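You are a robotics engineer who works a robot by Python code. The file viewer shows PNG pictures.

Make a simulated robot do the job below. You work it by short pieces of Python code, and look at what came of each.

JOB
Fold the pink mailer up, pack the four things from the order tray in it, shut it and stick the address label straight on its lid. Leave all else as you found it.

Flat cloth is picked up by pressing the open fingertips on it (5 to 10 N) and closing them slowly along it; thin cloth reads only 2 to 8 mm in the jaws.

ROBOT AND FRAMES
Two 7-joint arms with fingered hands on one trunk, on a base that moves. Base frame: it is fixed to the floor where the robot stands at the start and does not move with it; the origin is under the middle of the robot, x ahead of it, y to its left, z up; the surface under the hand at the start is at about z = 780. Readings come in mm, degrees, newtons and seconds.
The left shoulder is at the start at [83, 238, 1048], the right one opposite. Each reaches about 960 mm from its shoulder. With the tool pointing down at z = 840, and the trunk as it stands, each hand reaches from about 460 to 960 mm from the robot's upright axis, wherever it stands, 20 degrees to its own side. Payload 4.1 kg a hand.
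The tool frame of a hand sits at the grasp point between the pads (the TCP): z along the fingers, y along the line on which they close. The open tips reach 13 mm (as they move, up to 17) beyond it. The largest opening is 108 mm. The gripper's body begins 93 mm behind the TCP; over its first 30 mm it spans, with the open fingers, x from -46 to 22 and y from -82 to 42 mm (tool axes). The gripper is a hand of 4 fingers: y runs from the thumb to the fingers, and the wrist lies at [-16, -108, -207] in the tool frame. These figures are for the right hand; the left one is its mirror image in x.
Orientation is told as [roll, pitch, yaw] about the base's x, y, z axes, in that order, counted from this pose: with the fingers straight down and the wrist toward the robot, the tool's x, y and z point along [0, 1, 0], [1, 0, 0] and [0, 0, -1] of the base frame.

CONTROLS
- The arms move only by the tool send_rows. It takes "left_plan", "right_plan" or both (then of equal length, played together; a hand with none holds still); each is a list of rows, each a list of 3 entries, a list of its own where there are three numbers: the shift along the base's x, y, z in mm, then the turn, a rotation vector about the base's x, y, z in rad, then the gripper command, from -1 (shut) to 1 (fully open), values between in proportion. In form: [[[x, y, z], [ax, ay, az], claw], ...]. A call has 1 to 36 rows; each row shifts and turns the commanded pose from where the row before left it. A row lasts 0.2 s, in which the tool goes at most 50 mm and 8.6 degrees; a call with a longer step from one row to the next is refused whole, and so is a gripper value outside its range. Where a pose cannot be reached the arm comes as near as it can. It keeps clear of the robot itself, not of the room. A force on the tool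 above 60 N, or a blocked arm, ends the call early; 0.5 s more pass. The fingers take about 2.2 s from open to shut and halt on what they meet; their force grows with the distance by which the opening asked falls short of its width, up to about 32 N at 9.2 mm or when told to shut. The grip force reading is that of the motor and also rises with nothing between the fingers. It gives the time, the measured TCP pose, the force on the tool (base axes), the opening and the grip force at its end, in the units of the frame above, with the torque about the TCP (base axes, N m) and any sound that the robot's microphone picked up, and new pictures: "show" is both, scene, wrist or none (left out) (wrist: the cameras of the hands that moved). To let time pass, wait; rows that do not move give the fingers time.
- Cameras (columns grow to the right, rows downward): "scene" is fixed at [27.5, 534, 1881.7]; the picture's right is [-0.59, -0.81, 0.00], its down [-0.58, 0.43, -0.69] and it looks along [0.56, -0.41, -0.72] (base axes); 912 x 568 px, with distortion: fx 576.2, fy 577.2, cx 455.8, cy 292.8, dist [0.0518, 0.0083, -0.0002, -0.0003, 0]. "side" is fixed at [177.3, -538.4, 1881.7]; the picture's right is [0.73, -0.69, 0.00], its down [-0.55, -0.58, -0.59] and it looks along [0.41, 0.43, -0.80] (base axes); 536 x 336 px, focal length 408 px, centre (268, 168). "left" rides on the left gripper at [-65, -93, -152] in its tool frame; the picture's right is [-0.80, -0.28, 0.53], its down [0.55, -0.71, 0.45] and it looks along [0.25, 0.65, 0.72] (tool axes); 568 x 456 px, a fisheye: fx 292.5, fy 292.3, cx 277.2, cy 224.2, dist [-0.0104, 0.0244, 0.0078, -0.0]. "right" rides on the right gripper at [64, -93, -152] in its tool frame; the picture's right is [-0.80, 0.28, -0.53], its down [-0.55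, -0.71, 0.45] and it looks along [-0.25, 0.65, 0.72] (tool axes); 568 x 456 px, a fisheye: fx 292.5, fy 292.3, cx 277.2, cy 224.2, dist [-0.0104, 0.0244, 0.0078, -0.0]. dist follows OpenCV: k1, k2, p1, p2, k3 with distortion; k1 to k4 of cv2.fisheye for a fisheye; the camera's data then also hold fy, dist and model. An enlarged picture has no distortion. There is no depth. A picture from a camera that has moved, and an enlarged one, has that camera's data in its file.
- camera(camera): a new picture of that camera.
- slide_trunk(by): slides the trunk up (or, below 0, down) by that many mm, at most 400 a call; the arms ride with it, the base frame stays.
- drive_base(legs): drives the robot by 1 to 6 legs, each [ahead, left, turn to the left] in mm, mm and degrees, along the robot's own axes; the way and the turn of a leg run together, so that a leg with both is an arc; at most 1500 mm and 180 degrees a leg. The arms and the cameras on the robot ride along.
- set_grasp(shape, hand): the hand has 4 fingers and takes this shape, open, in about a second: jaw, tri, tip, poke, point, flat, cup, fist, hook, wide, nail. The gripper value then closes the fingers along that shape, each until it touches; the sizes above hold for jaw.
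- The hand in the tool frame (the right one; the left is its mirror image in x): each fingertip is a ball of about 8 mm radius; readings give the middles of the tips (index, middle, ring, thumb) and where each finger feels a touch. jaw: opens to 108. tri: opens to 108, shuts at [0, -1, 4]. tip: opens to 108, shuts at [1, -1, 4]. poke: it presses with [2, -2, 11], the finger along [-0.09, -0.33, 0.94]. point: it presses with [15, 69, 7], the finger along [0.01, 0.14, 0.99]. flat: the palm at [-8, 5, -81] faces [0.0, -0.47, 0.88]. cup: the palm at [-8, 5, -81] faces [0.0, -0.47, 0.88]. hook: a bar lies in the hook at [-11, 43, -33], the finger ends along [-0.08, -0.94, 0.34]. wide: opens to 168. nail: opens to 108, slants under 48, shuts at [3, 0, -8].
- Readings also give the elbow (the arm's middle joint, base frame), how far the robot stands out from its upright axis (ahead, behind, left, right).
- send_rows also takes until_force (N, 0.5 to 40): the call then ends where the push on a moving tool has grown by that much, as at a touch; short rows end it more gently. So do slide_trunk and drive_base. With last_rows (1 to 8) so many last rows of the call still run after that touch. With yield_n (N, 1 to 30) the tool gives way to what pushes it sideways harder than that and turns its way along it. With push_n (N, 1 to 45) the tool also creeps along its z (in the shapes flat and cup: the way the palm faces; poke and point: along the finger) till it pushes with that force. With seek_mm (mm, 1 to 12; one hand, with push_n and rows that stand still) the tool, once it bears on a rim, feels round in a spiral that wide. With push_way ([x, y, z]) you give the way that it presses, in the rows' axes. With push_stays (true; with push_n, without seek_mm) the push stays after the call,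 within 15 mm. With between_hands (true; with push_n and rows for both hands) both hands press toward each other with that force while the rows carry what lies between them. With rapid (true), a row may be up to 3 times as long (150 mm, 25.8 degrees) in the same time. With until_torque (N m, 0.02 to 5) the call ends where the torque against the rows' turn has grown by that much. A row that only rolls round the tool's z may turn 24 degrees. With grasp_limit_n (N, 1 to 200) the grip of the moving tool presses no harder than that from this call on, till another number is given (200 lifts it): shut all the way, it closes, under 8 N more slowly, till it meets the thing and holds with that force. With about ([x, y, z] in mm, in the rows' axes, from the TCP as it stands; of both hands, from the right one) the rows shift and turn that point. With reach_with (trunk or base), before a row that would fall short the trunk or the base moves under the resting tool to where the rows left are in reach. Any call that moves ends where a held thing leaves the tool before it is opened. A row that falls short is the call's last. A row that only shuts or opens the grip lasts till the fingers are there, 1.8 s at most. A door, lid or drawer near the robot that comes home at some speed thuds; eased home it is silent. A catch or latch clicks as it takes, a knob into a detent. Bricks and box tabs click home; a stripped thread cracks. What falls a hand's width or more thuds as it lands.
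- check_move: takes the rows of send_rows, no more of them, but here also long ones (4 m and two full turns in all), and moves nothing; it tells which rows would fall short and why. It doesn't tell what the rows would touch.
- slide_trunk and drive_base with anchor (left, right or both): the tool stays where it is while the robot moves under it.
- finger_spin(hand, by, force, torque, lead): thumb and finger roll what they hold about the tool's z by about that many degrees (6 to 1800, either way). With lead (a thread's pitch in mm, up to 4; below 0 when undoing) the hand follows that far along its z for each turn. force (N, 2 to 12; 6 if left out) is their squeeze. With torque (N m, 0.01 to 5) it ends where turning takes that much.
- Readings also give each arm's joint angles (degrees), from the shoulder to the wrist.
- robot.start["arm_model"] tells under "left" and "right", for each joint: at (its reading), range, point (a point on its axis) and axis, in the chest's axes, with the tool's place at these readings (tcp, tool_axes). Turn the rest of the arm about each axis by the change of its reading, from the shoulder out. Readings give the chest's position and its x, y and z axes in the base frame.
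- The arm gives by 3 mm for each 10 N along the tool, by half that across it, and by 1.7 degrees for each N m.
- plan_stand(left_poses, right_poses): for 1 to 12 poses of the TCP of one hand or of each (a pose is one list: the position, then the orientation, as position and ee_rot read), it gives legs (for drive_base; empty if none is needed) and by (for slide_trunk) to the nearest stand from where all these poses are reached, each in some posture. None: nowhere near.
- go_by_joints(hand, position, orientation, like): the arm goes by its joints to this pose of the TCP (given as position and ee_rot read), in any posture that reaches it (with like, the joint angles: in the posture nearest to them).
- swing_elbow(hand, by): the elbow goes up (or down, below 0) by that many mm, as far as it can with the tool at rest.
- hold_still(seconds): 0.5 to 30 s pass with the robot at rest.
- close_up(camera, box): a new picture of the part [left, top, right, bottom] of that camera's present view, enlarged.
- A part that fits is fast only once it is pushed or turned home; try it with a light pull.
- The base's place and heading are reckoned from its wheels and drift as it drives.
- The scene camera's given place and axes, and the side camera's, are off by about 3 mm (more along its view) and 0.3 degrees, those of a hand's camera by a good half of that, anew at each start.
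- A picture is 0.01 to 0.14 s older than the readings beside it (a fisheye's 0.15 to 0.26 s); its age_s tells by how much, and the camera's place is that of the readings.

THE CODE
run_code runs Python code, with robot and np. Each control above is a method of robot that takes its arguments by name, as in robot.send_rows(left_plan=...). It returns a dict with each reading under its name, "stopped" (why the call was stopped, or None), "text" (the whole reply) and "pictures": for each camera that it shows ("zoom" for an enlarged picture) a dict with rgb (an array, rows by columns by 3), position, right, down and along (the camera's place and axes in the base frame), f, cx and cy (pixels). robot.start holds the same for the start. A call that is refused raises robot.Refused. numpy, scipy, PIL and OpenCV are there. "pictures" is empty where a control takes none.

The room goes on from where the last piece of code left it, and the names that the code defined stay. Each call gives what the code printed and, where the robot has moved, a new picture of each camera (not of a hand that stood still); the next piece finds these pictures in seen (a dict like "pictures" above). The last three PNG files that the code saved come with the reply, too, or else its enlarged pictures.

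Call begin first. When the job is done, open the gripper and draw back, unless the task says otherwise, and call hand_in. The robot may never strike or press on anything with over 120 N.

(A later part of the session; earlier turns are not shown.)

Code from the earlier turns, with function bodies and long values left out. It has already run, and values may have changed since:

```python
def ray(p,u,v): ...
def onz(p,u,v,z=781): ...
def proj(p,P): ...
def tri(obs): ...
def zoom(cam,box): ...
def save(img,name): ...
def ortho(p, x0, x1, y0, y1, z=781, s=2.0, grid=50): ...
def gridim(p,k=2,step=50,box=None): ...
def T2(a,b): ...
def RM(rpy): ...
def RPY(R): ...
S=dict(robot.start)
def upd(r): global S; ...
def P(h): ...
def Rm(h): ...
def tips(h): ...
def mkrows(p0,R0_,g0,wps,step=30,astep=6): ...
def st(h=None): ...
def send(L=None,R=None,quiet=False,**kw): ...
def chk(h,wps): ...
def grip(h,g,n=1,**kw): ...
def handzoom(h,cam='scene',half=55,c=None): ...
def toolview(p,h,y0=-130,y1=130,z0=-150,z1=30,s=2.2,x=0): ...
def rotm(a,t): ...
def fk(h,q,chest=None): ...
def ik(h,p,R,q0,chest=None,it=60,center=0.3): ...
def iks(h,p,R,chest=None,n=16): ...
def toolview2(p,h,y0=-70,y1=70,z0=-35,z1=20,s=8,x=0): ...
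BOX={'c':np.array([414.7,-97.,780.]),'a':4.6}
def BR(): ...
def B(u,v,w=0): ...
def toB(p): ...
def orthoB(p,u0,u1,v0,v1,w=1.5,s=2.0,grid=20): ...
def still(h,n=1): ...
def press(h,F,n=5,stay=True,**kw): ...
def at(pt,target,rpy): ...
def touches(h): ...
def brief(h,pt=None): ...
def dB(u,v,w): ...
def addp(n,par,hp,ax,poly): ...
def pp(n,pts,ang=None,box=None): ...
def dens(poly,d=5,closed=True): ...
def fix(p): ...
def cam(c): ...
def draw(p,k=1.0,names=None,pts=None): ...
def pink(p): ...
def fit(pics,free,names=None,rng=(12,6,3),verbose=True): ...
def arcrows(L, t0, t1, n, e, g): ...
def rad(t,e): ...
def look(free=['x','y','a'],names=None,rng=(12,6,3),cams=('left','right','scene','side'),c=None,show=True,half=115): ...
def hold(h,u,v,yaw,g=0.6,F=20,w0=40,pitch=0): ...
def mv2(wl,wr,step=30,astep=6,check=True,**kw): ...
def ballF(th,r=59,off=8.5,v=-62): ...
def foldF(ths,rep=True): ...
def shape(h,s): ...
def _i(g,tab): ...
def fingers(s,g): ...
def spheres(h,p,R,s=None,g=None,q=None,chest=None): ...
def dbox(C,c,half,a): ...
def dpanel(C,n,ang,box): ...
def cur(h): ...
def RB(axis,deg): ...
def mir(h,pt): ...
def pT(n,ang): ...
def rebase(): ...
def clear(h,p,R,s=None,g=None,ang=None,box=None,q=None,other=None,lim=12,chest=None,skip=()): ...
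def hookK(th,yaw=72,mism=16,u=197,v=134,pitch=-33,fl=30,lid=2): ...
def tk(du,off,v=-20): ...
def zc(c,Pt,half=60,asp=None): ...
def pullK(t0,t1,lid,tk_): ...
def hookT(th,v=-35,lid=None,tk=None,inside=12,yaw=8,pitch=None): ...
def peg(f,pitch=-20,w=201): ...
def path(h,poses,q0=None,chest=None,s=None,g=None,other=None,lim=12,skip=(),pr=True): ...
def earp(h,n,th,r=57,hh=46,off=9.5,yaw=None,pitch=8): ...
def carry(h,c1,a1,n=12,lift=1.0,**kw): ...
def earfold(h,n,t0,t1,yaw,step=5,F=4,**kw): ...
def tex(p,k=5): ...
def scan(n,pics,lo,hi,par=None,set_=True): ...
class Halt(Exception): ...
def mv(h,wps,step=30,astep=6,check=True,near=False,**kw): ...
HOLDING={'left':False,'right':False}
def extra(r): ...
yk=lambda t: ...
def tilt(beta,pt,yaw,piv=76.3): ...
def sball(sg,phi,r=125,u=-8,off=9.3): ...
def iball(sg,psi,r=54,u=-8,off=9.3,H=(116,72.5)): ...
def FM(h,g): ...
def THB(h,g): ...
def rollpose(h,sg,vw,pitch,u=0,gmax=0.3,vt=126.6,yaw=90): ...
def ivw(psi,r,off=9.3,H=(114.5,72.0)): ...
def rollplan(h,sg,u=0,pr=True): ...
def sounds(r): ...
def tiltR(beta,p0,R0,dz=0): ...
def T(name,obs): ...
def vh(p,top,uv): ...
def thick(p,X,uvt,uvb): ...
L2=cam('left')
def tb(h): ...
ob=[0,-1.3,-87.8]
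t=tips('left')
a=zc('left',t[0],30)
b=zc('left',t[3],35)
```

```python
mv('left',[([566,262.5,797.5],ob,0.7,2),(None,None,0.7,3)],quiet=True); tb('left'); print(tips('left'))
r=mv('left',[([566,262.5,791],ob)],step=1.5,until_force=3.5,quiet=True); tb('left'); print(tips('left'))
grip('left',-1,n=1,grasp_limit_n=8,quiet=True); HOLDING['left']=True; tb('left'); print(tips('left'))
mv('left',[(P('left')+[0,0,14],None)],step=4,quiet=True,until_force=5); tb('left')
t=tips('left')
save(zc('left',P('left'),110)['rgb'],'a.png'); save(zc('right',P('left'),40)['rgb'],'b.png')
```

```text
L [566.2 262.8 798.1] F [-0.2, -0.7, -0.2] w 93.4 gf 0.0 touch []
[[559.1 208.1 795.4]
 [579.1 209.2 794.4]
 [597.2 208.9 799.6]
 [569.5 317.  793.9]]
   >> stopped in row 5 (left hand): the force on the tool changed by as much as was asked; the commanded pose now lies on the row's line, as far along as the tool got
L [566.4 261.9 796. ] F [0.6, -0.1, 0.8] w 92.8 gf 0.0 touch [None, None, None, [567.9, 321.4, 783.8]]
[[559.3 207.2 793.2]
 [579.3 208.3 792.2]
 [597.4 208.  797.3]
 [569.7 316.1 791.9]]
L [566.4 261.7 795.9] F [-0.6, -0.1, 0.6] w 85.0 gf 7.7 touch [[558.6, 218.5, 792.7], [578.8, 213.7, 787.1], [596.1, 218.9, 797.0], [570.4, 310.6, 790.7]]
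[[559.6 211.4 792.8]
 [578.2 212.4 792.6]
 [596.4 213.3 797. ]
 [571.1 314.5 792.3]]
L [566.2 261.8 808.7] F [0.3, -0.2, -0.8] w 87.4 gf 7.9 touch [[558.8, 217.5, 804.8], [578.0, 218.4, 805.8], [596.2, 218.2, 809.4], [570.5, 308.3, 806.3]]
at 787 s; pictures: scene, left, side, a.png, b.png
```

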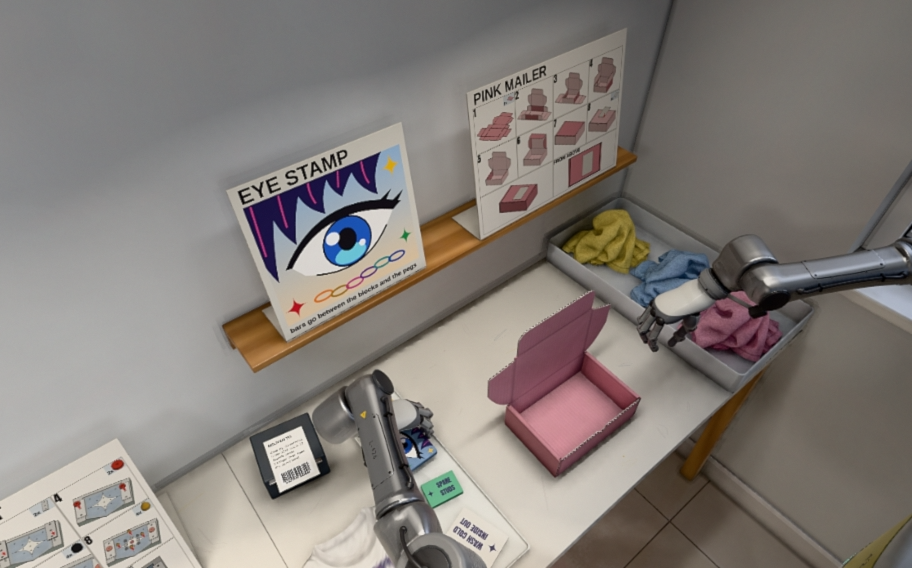

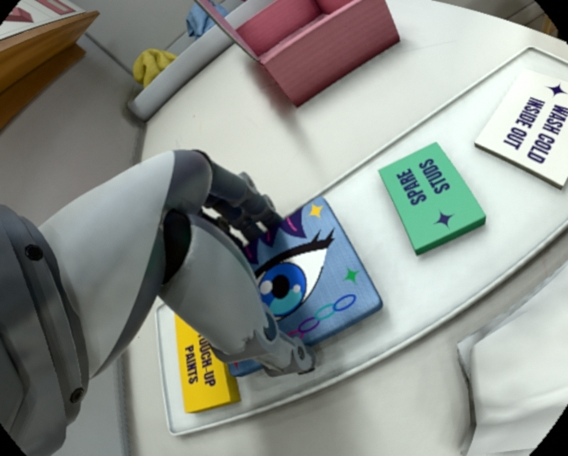

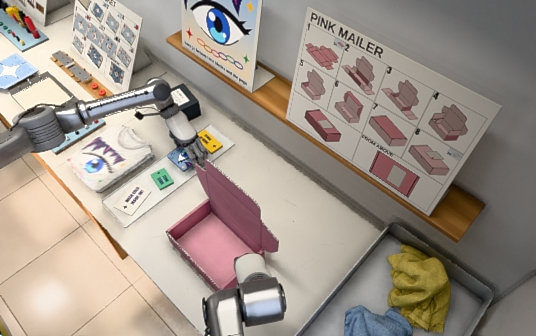

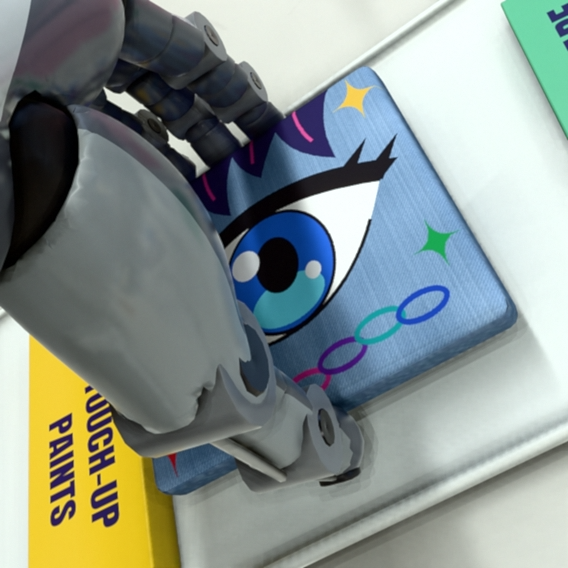

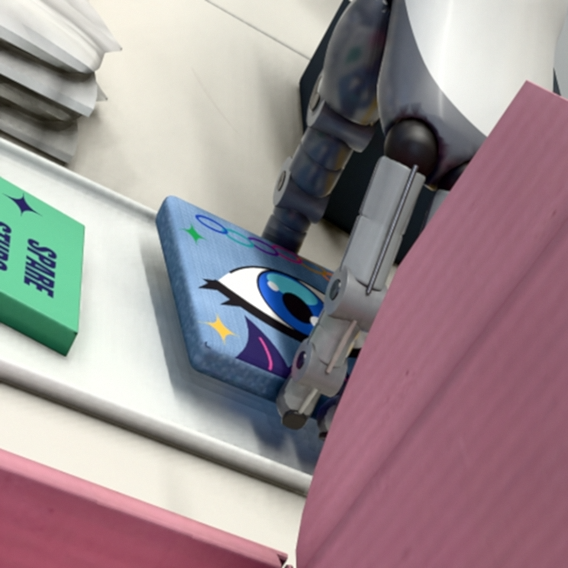

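```python
A=BOX['a']
ob2=[0,-1.3,A-90]
wp=[([566,262,860],ob),([430,262,900],ob),(B(-20,150,125),ob2),(B(-3,0,120),ob2)]
w=path('left',wp+[(B(-1,0,60),ob2),(B(-1,0,15),ob2)],s='jaw',g=0.85,lim=25,other=cur('right'))
```

```text
0 OK  34 [ 61  40 -43  54 101 -80 -71] 
1 OK  44 [ 47  61 -42 100 104 -71 -50] 
2 OK  32 [ 56  50 -55 112  90 -61 -24] 
3 OK  44 [ 66  32 -63  99  82 -58 -15] wrist/tuck:20
4 OK  48 [ 61  29 -64  95  78 -56 -19] wrist/tuck:13 wrist/lid:17 wrist/fL:20
5 OK  49 [ 57  26 -65  91  76 -55 -23] thumbT/base:1 indexT/base:2 midT/base:2 thumbT/table:3 ringT/base:6 wrist/lid:12 wrist/fL:13 wrist/tuck:14
at 787 s; pictures: none, as the robot has not moved
```

```python
mv('left',wp,step=18,quiet=True); tb('left')
r=mv('left',[(B(-2,0,40),ob2)],step=5,until_force=3,quiet=True); brief('left')
if not r['stopped']:
    r=mv('left',[(B(-2,0,9),ob2)],step=2.5,until_force=3,quiet=True); brief('left')
save(zc('right',B(0,0,10),90)['rgb'],'a.png'); save(zc('side',B(0,0,30),50)['rgb'],'b.png')
```

```text
L [420.5 -68.  901.7] F [0.3, 0.5, -0.1] w 84.6 gf 8.5 touch [[413.4, -112.8, 899.0], [431.1, -111.7, 899.3], [448.5, -111.2, 902.6], [425.6, -22.3, 898.4]]
L B [-3.5  1.  38.7] F [ 0.1  0.1 -0.9] touch [[-12.9, -43.5, 35.6], [6.6, -42.9, 35.6], [23.5, -44.0, 39.9], [2.6, 46.9, 35.2]] w 85.3
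   >> stopped in row 12 (left hand): the force on the tool changed by as much as was asked; the commanded pose now lies on the row's line, as far along as the tool got
L B [-0.2 -0.2 15.7] F [-0.1  0.3  0.6] touch [[-9.2, -44.9, 12.4], [9.5, -44.9, 12.5], [28.4, -44.9, 16.4], [5.5, 46.2, 11.8]] w 84.9
at 801 s; pictures: scene, left, side, a.png, b.png
```

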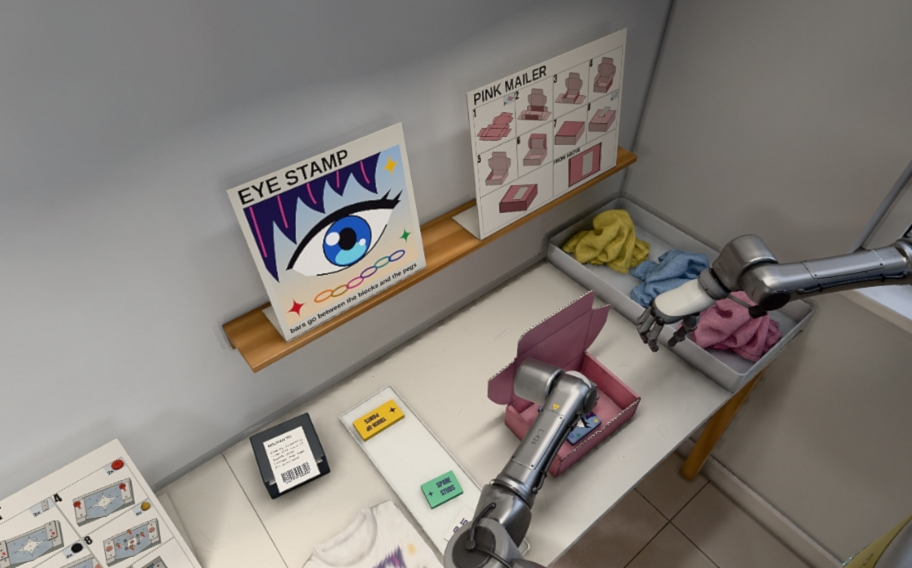

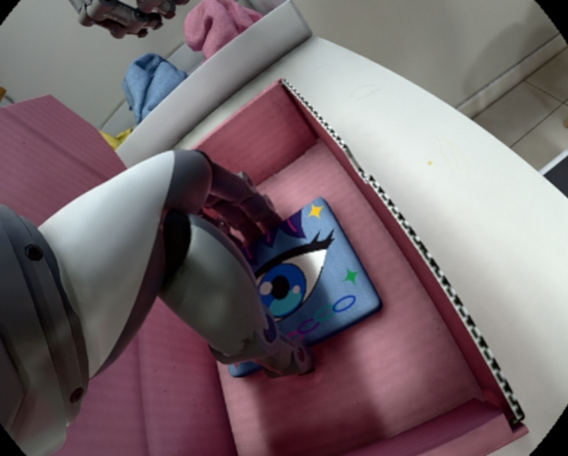

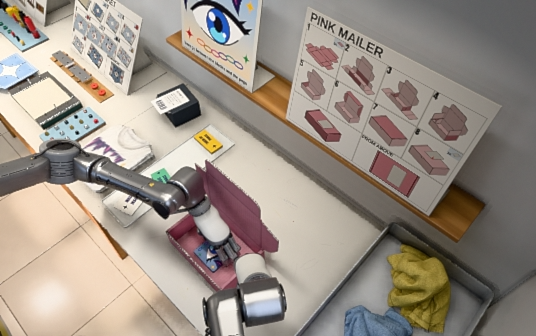

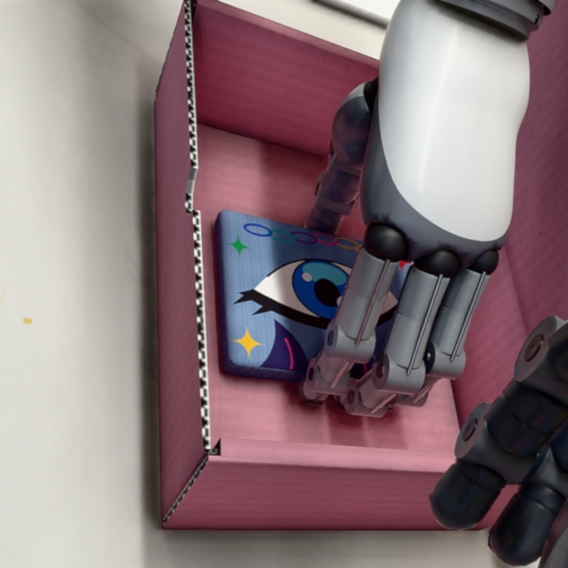

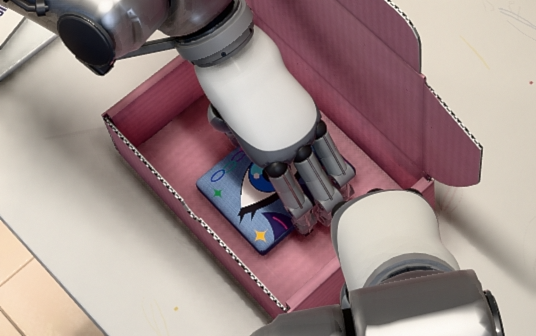

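```python
HOLDING['left']=False
grip('left',0.85,n=3,quiet=True); 
mv('left',[(B(-3,0,50),ob2)],step=10,quiet=True)
oc=[0,-1.8,-70.3]
wp=[(B(-10,0,120),ob2),(B(-30,150,125),ob2,0.5),([339.4,251.3,850],oc,0.5)]
w=path('left',wp+[([339.4,251.3,797],oc)],s='jaw',g=0.5,lim=20,other=cur('right'))
if w>5:
    mv('left',wp,quiet=True); tb('left'); print(tips('left'))
    L2=cam('left'); save(ortho(L2,260,500,170,330,788,4),'a.png')
    save(zc('right',B(0,0,10),90)['rgb'],'b.png')
```

```text
0 OK  42 [ 64  32 -62 101  81 -59 -14] 
1 OK  30 [ 57  52 -57 114  90 -59 -23] 
2 OK  20 [ 34  73 -49 124  85 -47 -21] 
3 OK  24 [ 29  68 -49 119  80 -46 -24] thumbT/tray:-3 thumbT/table:5 thumb2/shirt:17
L [340.2 249.2 851.4] F [0.4, 0.3, 0.4] w 81.6 gf 0.0 touch []
[[347.4 201.2 849.6]
 [365.  206.6 849.5]
 [383.  211.5 853.4]
 [329.8 295.6 846.8]]
at 808 s; pictures: scene, left, side, a.png, b.png
```

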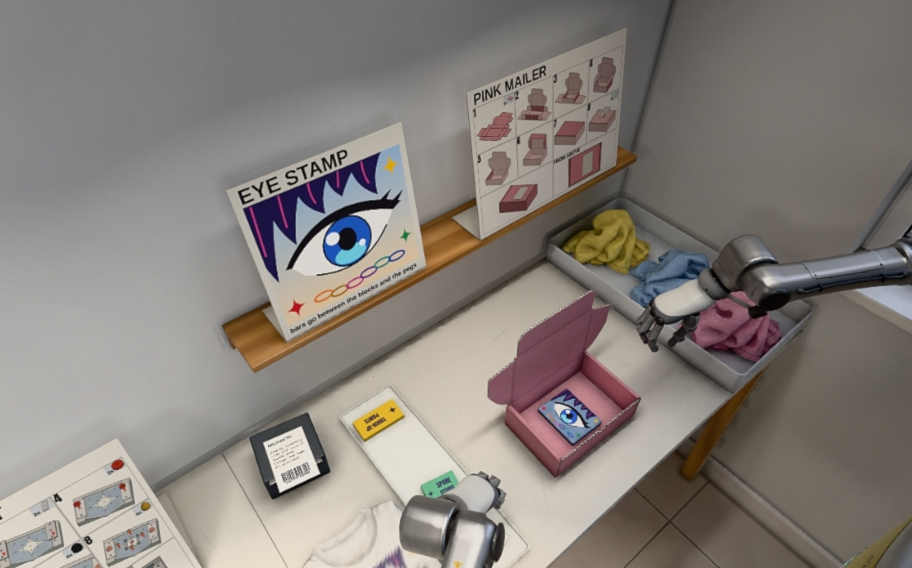

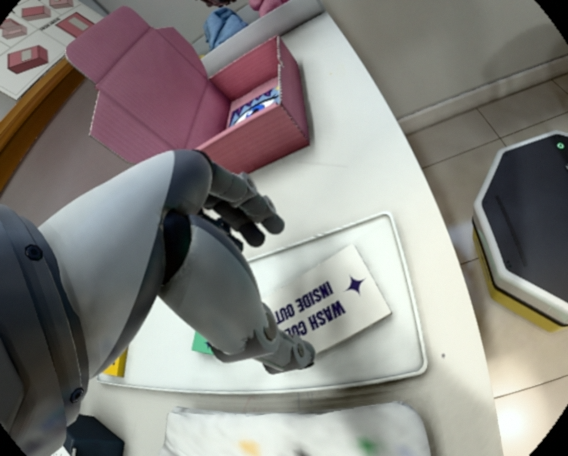

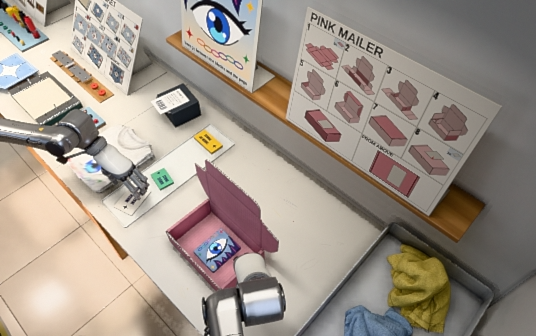

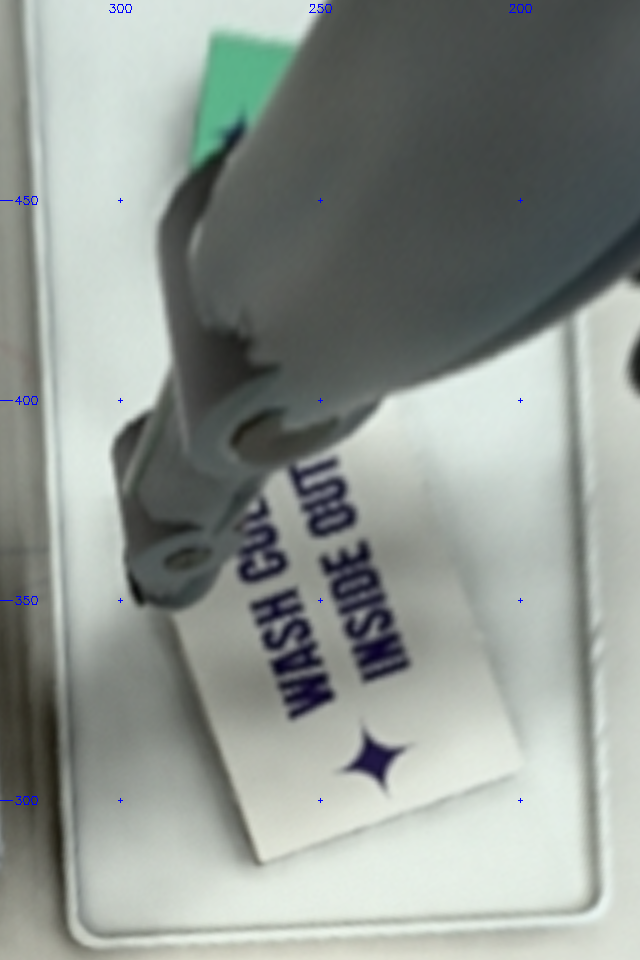

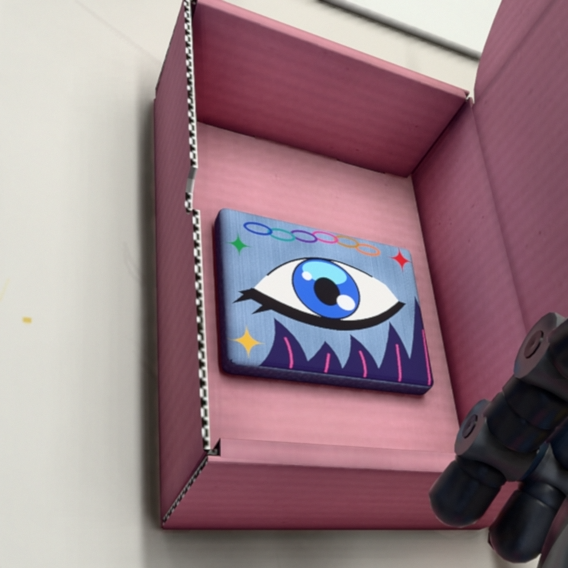

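```python
mv('left',[([339.4,250,815],oc,0.5)],quiet=True); robot.hold_still(seconds=0.6)
L2=cam('left'); save(ortho(L2,260,420,170,330,788,5),'a.png')
r=mv('left',[([339.4,250,791],oc)],step=2,until_force=3,quiet=True); tb('left'); print(tips('left'))
save(zc('left',P('left'),110)['rgb'],'b.png')
```

```text
>> stopped in row 11 (left hand): the force on the tool changed by as much as was asked; the commanded pose now lies on the row's line, as far along as the tool got
L [339.2 250.7 798.3] F [-0.4, 0.2, 0.2] w 81.6 gf 0.0 touch []
[[346.7 202.7 796. ]
 [364.3 208.3 796. ]
 [382.2 213.2 799.9]
 [328.4 297.1 794.2]]
at 812 s; pictures: scene, left, side, a.png, b.png
```

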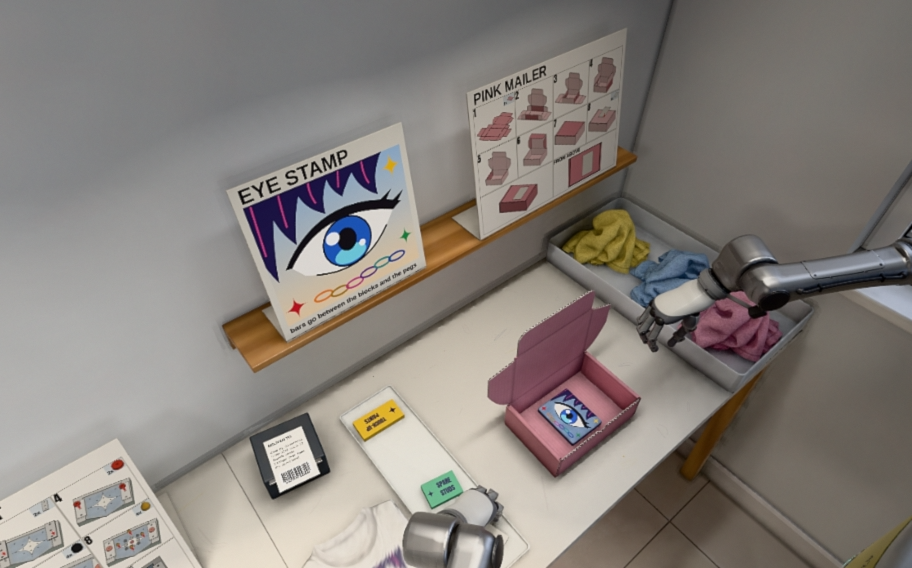

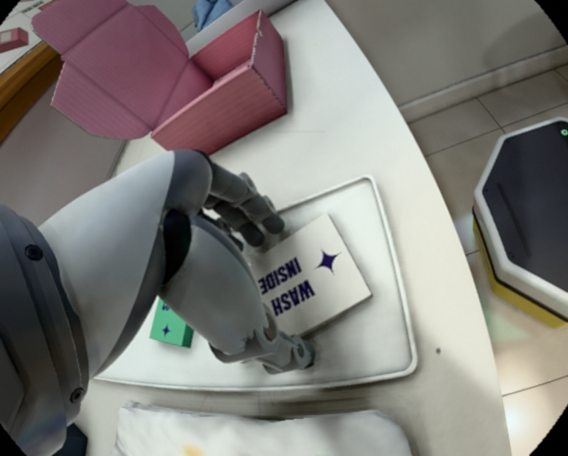

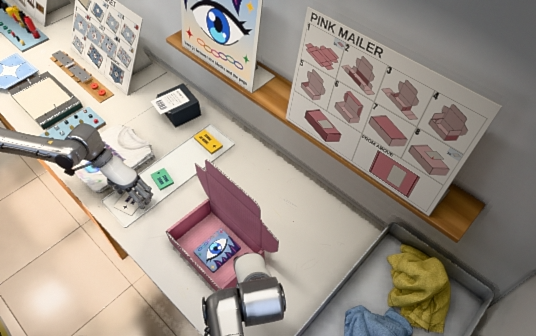

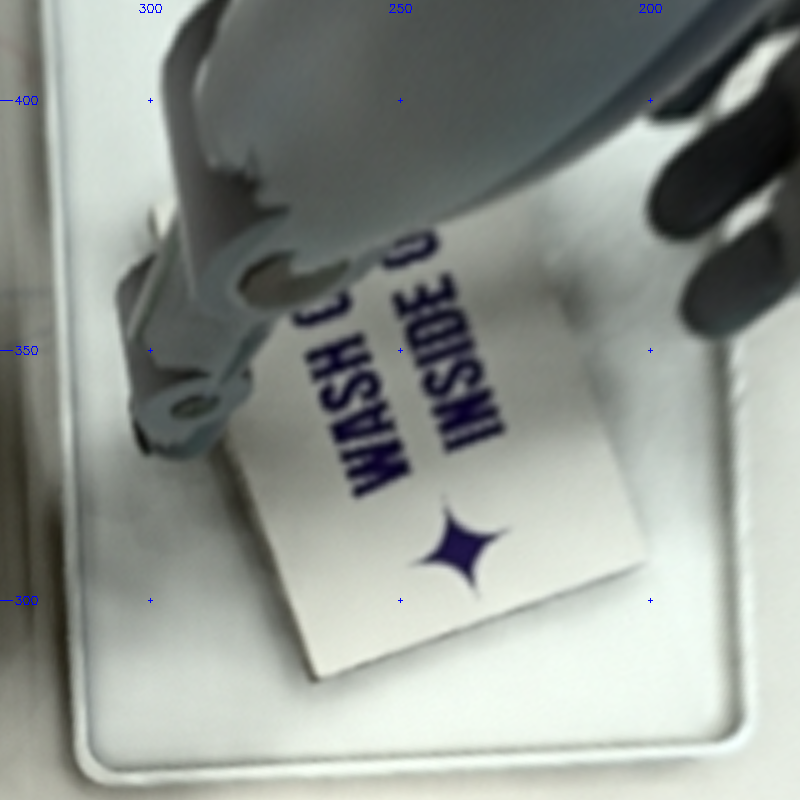

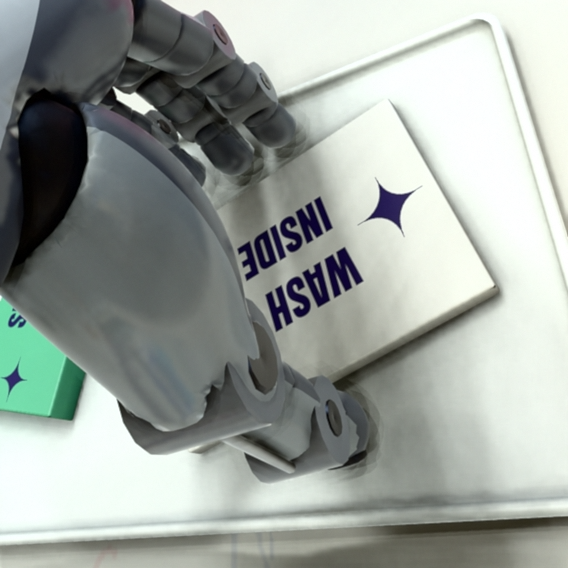

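```python
oc=[0,-0.7,-70.3]
mv('left',[(P('left'),oc,0.5,2)],quiet=True)
send(L=still('left',6),push_n=3,quiet=True); tb('left'); print(tips('left'))
send(L=[[[0,0,0],[0,0,0],-1]],push_n=3,grasp_limit_n=6,quiet=True); HOLDING['left']=True; tb('left'); print(tips('left'))
PC=P('left').copy()
r=send(L=[[[0,0,4],[0,0,0],-1]]*4,quiet=True); tb('left')
save(zc('left',P('left'),110)['rgb'],'a.png'); save(zc('right',P('left'),35)['rgb'],'b.png')
```

```text
L [339.4 252.1 797.2] F [-0.7, -1.0, 2.9] w 81.2 gf 0.1 touch [None, None, None, [322.5, 305.6, 784.4]]
[[346.9 204.2 794.3]
 [364.5 209.7 794.2]
 [382.5 214.6 798.2]
 [327.6 299.1 793.7]]
L [340.3 252.5 796.4] F [0.0, 1.0, 4.2] w 68.7 gf 0.0 touch [None, [366.4, 220.7, 785.2], None, [325.2, 298.9, 783.4]]
[[345.1 211.9 792.4]
 [363.1 217.3 792.6]
 [379.7 222.4 797.1]
 [330.4 296.1 793.4]]
L [340.5 251.5 809.2] F [0.6, -0.2, 0.2] w 42.0 gf 0.0 touch []
at 818 s; pictures: scene, left, side, a.png, b.png
```

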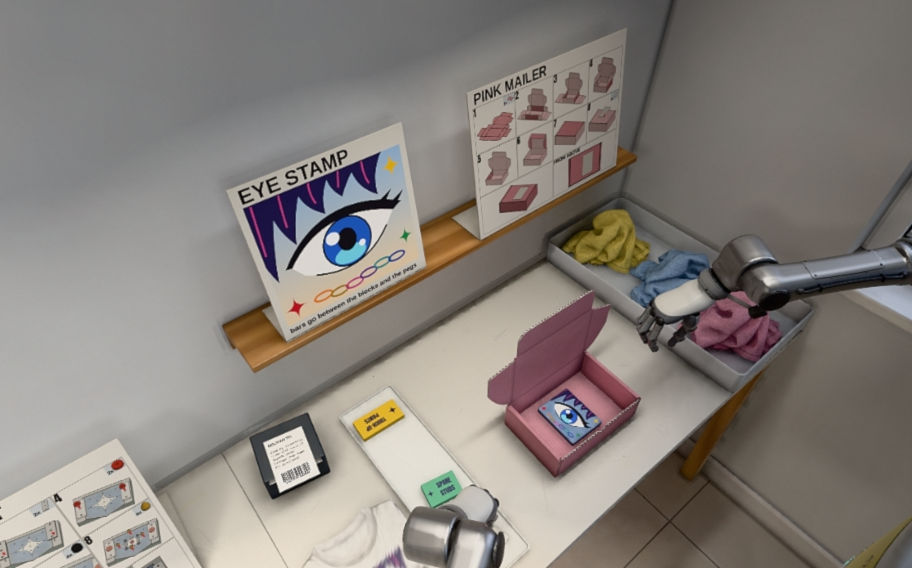

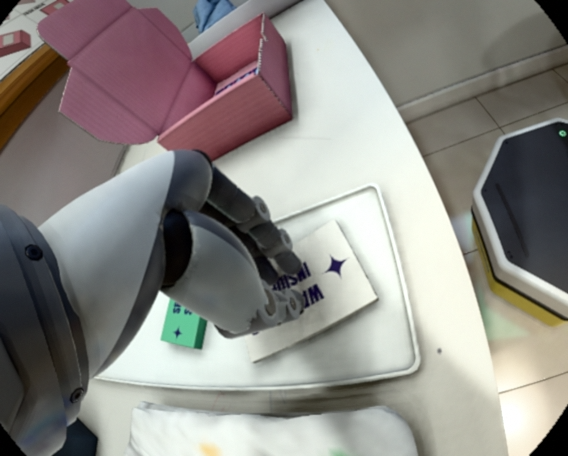

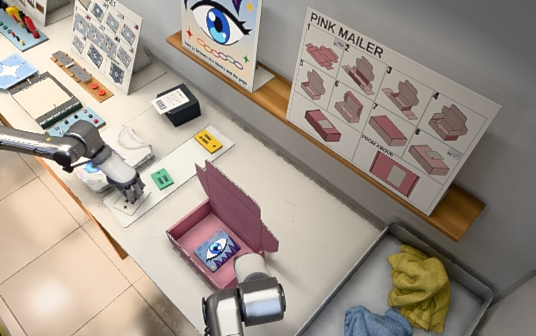

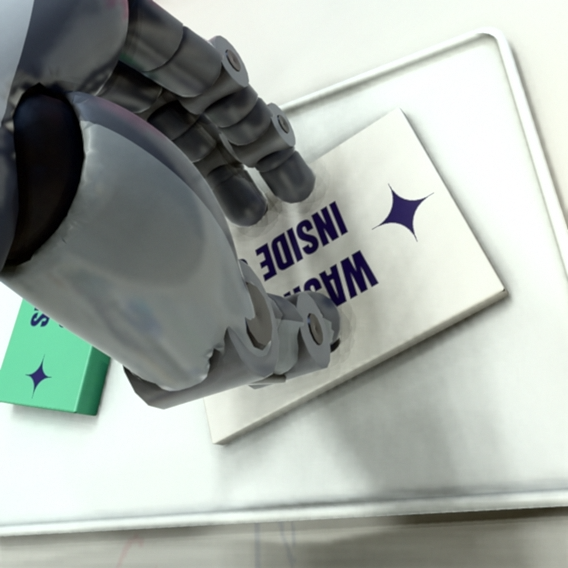

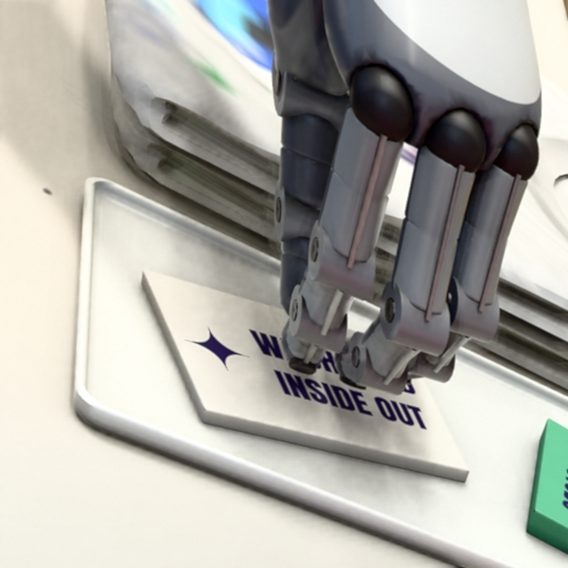

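```python
HOLDING['left']=False
grip('left',0.45,n=2,grasp_limit_n=200,quiet=True)
mv('left',[([339.6,251.0,803],oc,0.45,3)],quiet=True)
r=mv('left',[([339.6,251.0,791],oc)],step=2,until_force=3,quiet=True)
send(L=still('left',6),push_n=3.5,quiet=True); tb('left'); print(tips('left'))
for k in range(3):
    send(L=[[[0,0,0],[0,0,0],-1]]*2,push_n=3.5,grasp_limit_n=8,quiet=True); tb('left')
    if S['left_grip_force']>6: break
HOLDING['left']=True
PC=P('left').copy(); print(tips('left'))
if S['left_grip_force']>6 and S['left_gripper_width']>55:
    r=send(L=[[[0,0,4],[0,0,0],-1]]*4,quiet=True); tb('left')
save(zc('left',P('left'),110)['rgb'],'a.png'); save(zc('right',P('left'),35)['rgb'],'b.png')
```

```text
>> stopped in row 7 (left hand): the force on the tool changed by as much as was asked; the commanded pose now lies on the row's line, as far along as the tool got
L [340.1 249.7 796.7] F [0.3, -1.7, 3.5] w 66.9 gf 0.4 touch [None, [363.1, 217.8, 788.4], [376.9, 225.7, 789.4], [328.6, 289.6, 787.1]]
[[345.1 208.  792.7]
 [363.  214.8 792.8]
 [377.  224.7 798. ]
 [329.8 291.8 793.4]]
L [340.1 249.8 797.1] F [1.3, -0.4, 3.3] w 64.4 gf 4.7 touch [[342.9, 214.4, 791.0], [361.6, 221.2, 791.0], [378.4, 226.2, 789.2], [332.0, 285.4, 790.8]]
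L [340.  249.8 797.2] F [0.7, -0.1, 3.3] w 62.3 gf 5.3 touch [[342.7, 214.9, 790.0], [361.3, 220.5, 791.6], [378.7, 225.4, 789.5], [332.0, 285.1, 790.3]]
L [339.2 249.2 796.7] F [0.1, -0.2, 3.1] w 63.5 gf 5.4 touch [[341.9, 213.7, 789.6], [360.0, 219.5, 789.0], [378.3, 226.5, 788.9], [331.1, 284.6, 788.9]]
[[344.7 209.7 793.2]
 [361.8 214.4 792.7]
 [376.6 225.5 796.7]
 [329.2 288.  793.5]]
at 826 s; pictures: scene, left, side, a.png, b.png
```

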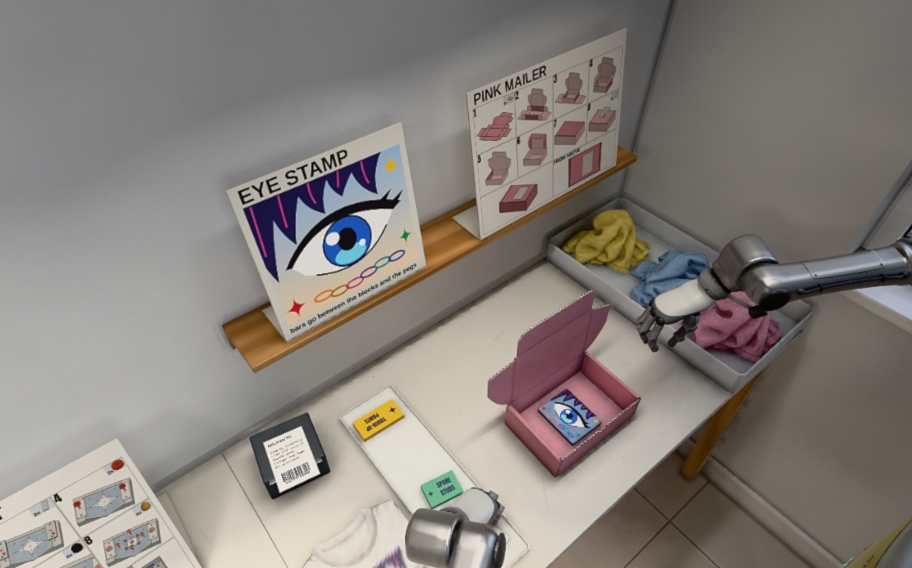

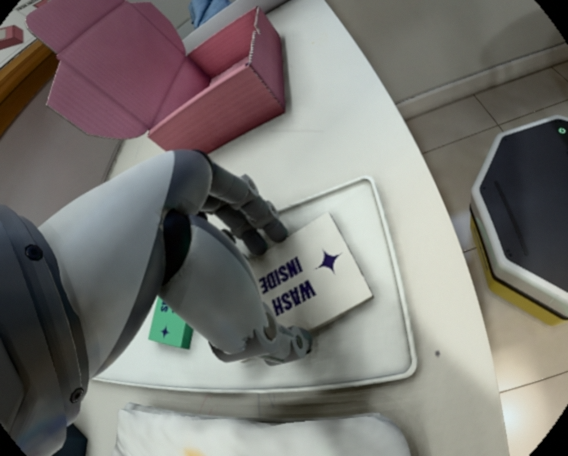

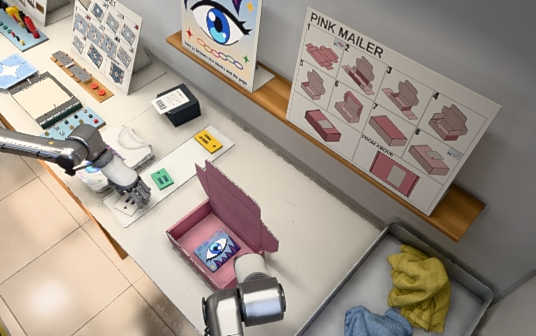

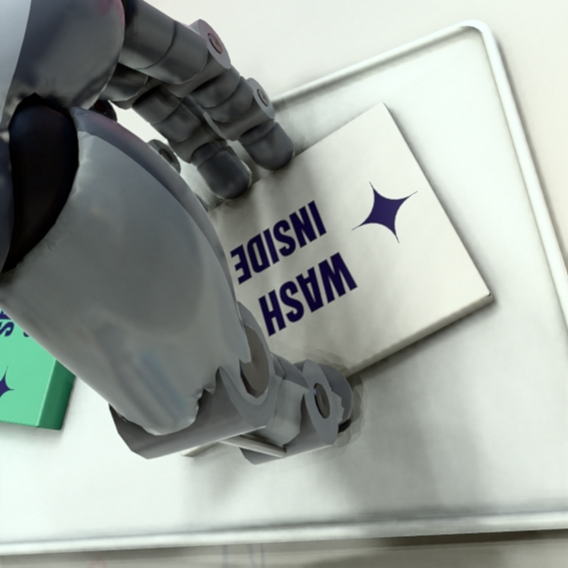

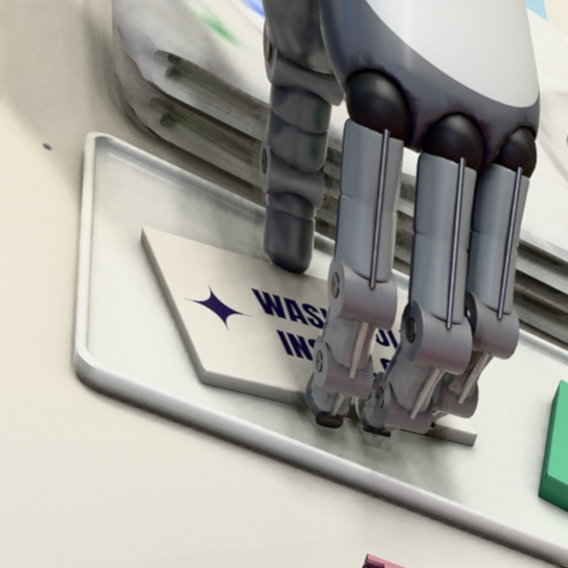

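```python
r=send(L=[[[0,0,3],[0,0,0],-1]]*6+[[[0,0,0],[0,0,0],-1]]*4,quiet=True); tb('left'); print(tips('left'))
save(zc('left',P('left'),110)['rgb'],'a.png'); save(zc('right',P('left'),35)['rgb'],'b.png')
```

```text
L [338.6 249.7 813.1] F [-0.7, -0.7, -0.5] w 49.3 gf 8.3 touch [None, [357.0, 218.1, 800.1], None, [335.7, 284.9, 800.9]]
[[340.3 219.7 809.2]
 [360.  218.4 809.1]
 [374.  231.3 813.2]
 [330.5 280.5 809.7]]
at 829 s; pictures: scene, left, side, a.png, b.png
```

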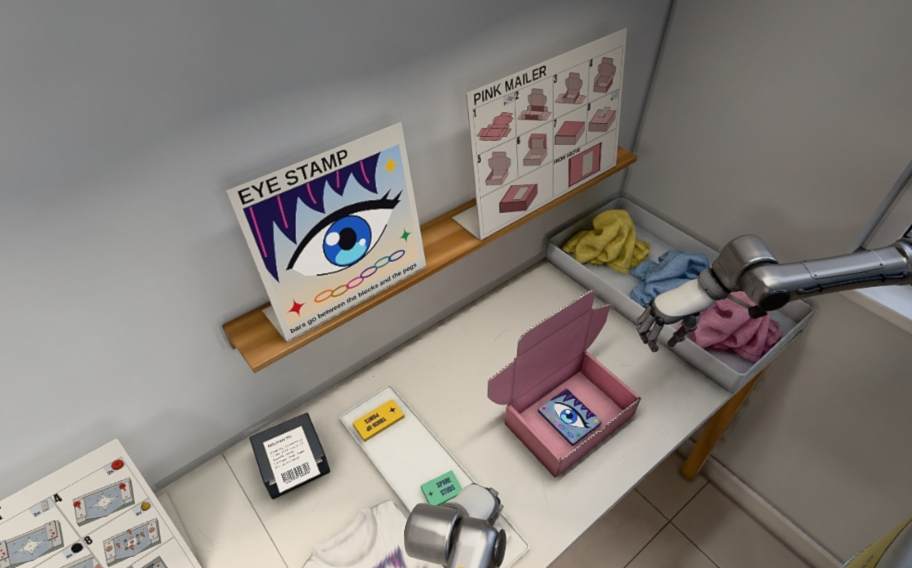

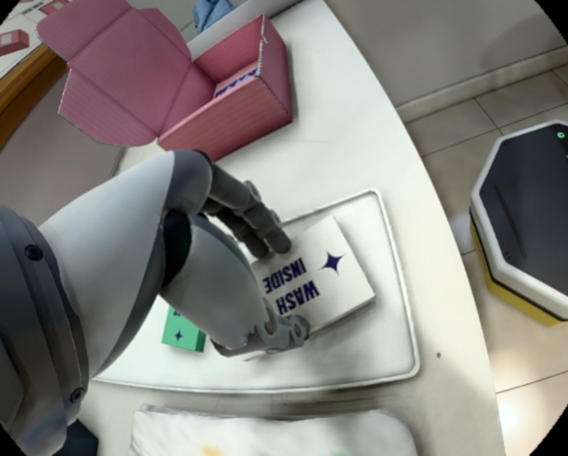

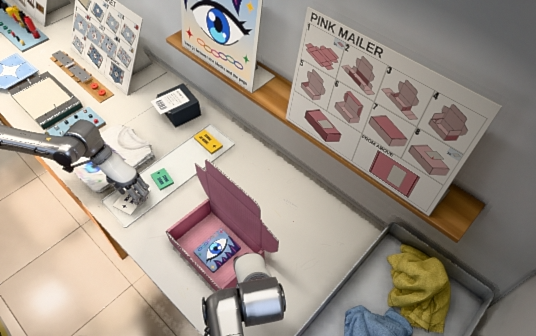

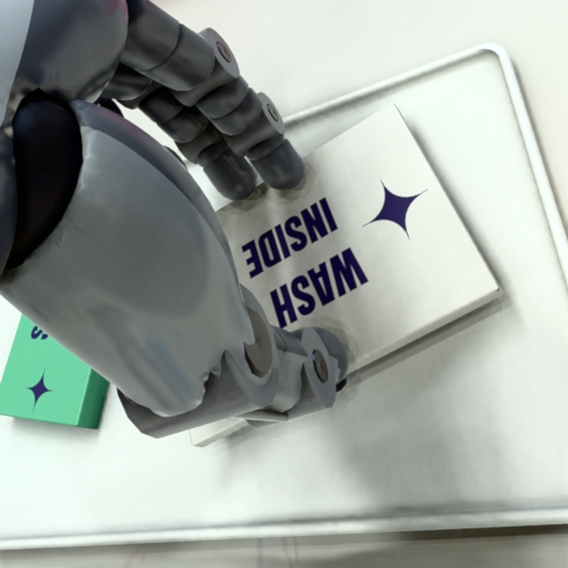

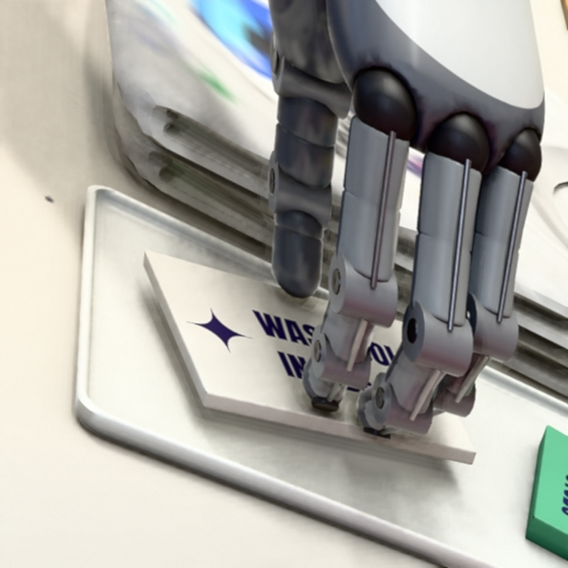

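```python
t=tips('left')
a=zc('right',t[1]-[0,0,8],12); b=zc('left',t[3]-[0,0,8],30)
r=send(L=[[[0,0,8],[0,0,0],-1],[[0,0,-8],[0,0,0],-1],[[8,0,0],[0,0,0],-1],[[-8,0,0],[0,0,0],-1],[[0,-8,0],[0,0,0],-1],[[0,8,0],[0,0,0],-1]]+[[[0,0,0],[0,0,0],-1]]*10,quiet=True); tb('left'); print(tips('left'))
t=tips('left')
c=zc('right',t[1]-[0,0,8],12); d=zc('left',t[3]-[0,0,8],30)
save(np.vstack([np.hstack([a['rgb'],b['rgb']]),np.hstack([c['rgb'],d['rgb']])]),'a.png')
```

```text
L [340.4 249.6 812.1] F [0.0, -0.2, 0.3] w 49.1 gf 8.0 touch [None, [358.8, 217.8, 798.8], None, [337.0, 285.1, 800.5]]
[[342.1 219.6 808.2]
 [361.8 218.3 808.1]
 [375.8 231.2 812.2]
 [332.3 280.4 808.7]]
at 833 s; pictures: scene, side, a.png
```

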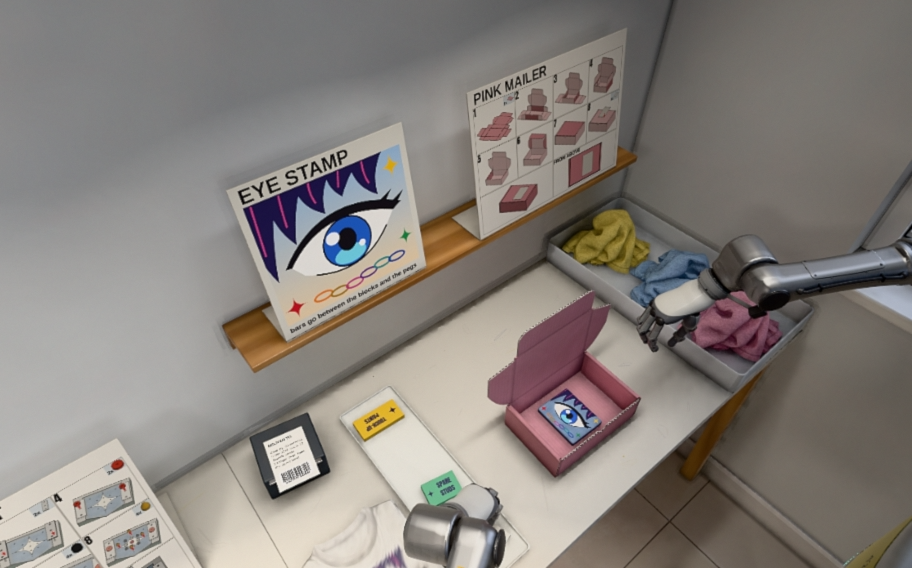

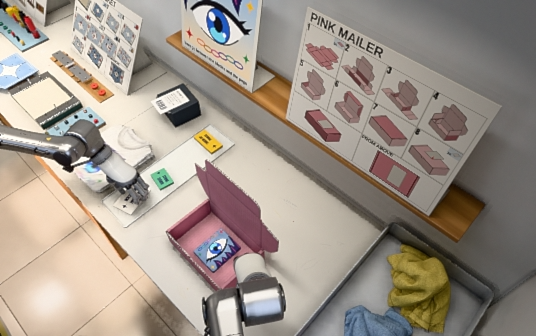

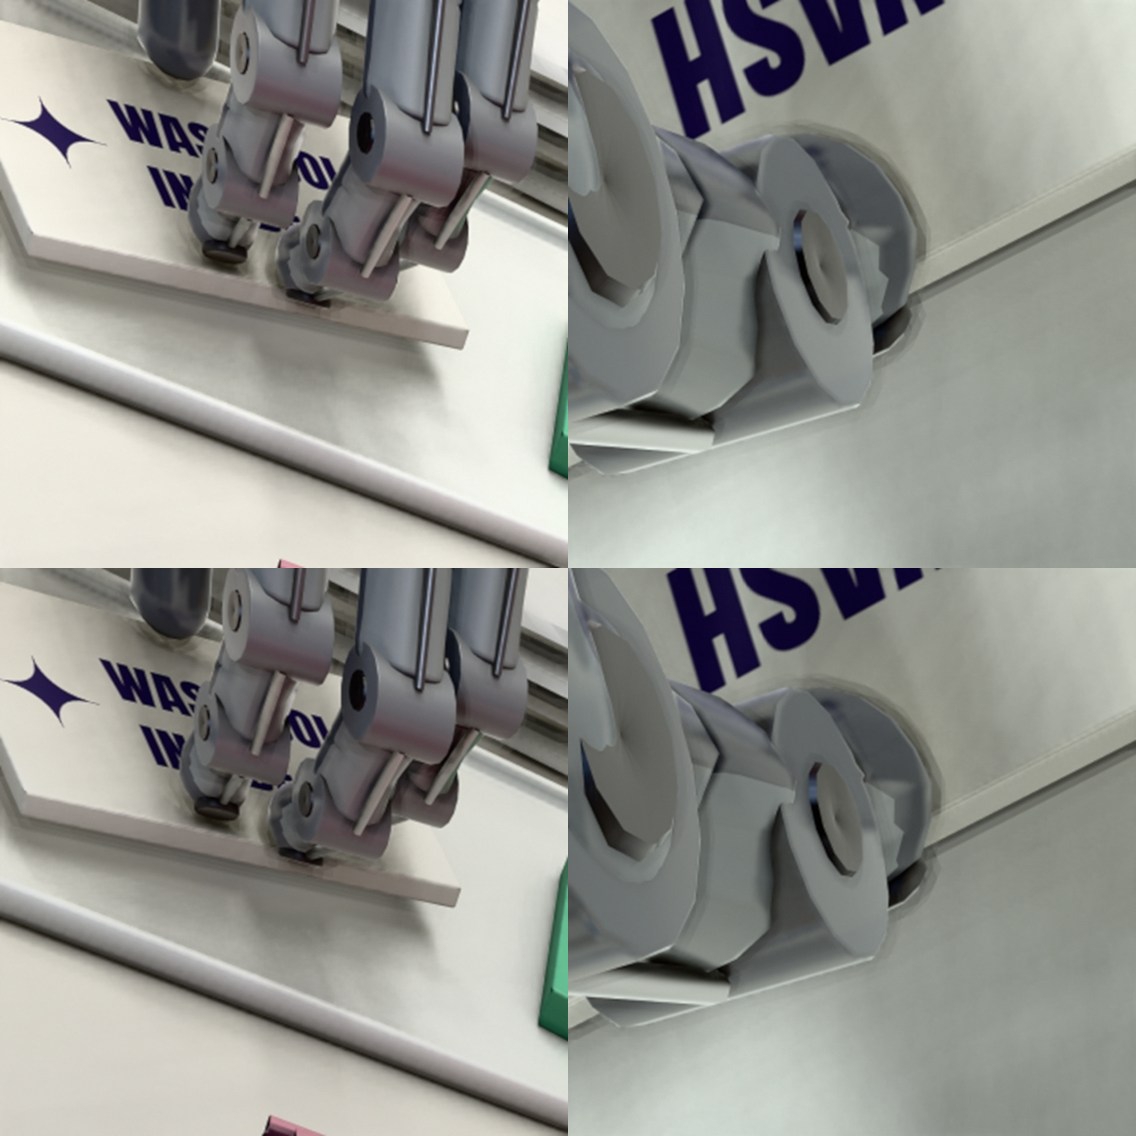

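```python
oc2=[0,-0.7,A-90]
wp=[([345,240,825],oc),(B(-20,190,50),[0,-0.7,-80]),(B(-12,172,103),oc2),(B(-2,0,103),oc2),(B(-1,0,48),oc2)]
mv('left',wp,step=14,astep=3,quiet=True); brief('left'); print(S['left_grip_force'])
if S['left_gripper_width']>40:
    r=mv('left',[(B(-1,0,22),oc2)],step=2,until_force=2,quiet=True); brief('left')
save(zc('right',B(0,0,10),90)['rgb'],'a.png')
```

```text
L B [-1.9 -0.8 49.9] F [ 0.6  0.6 -0.3] touch [None, [5.7, -37.3, 37.6], None, [6.7, 32.9, 36.8]] w 48.9
7.6
   >> stopped in row 9 (left hand): the force on the tool changed by as much as was asked; the commanded pose now lies on the row's line, as far along as the tool got
L B [-2.3  0.4 35.6] F [-0.1  0.8  1.3] touch [[-14.5, -29.5, 23.4], [4.8, -35.3, 23.6], None, [6.3, 34.4, 22.1]] w 48.9
at 843 s; pictures: scene, left, side, a.png
```

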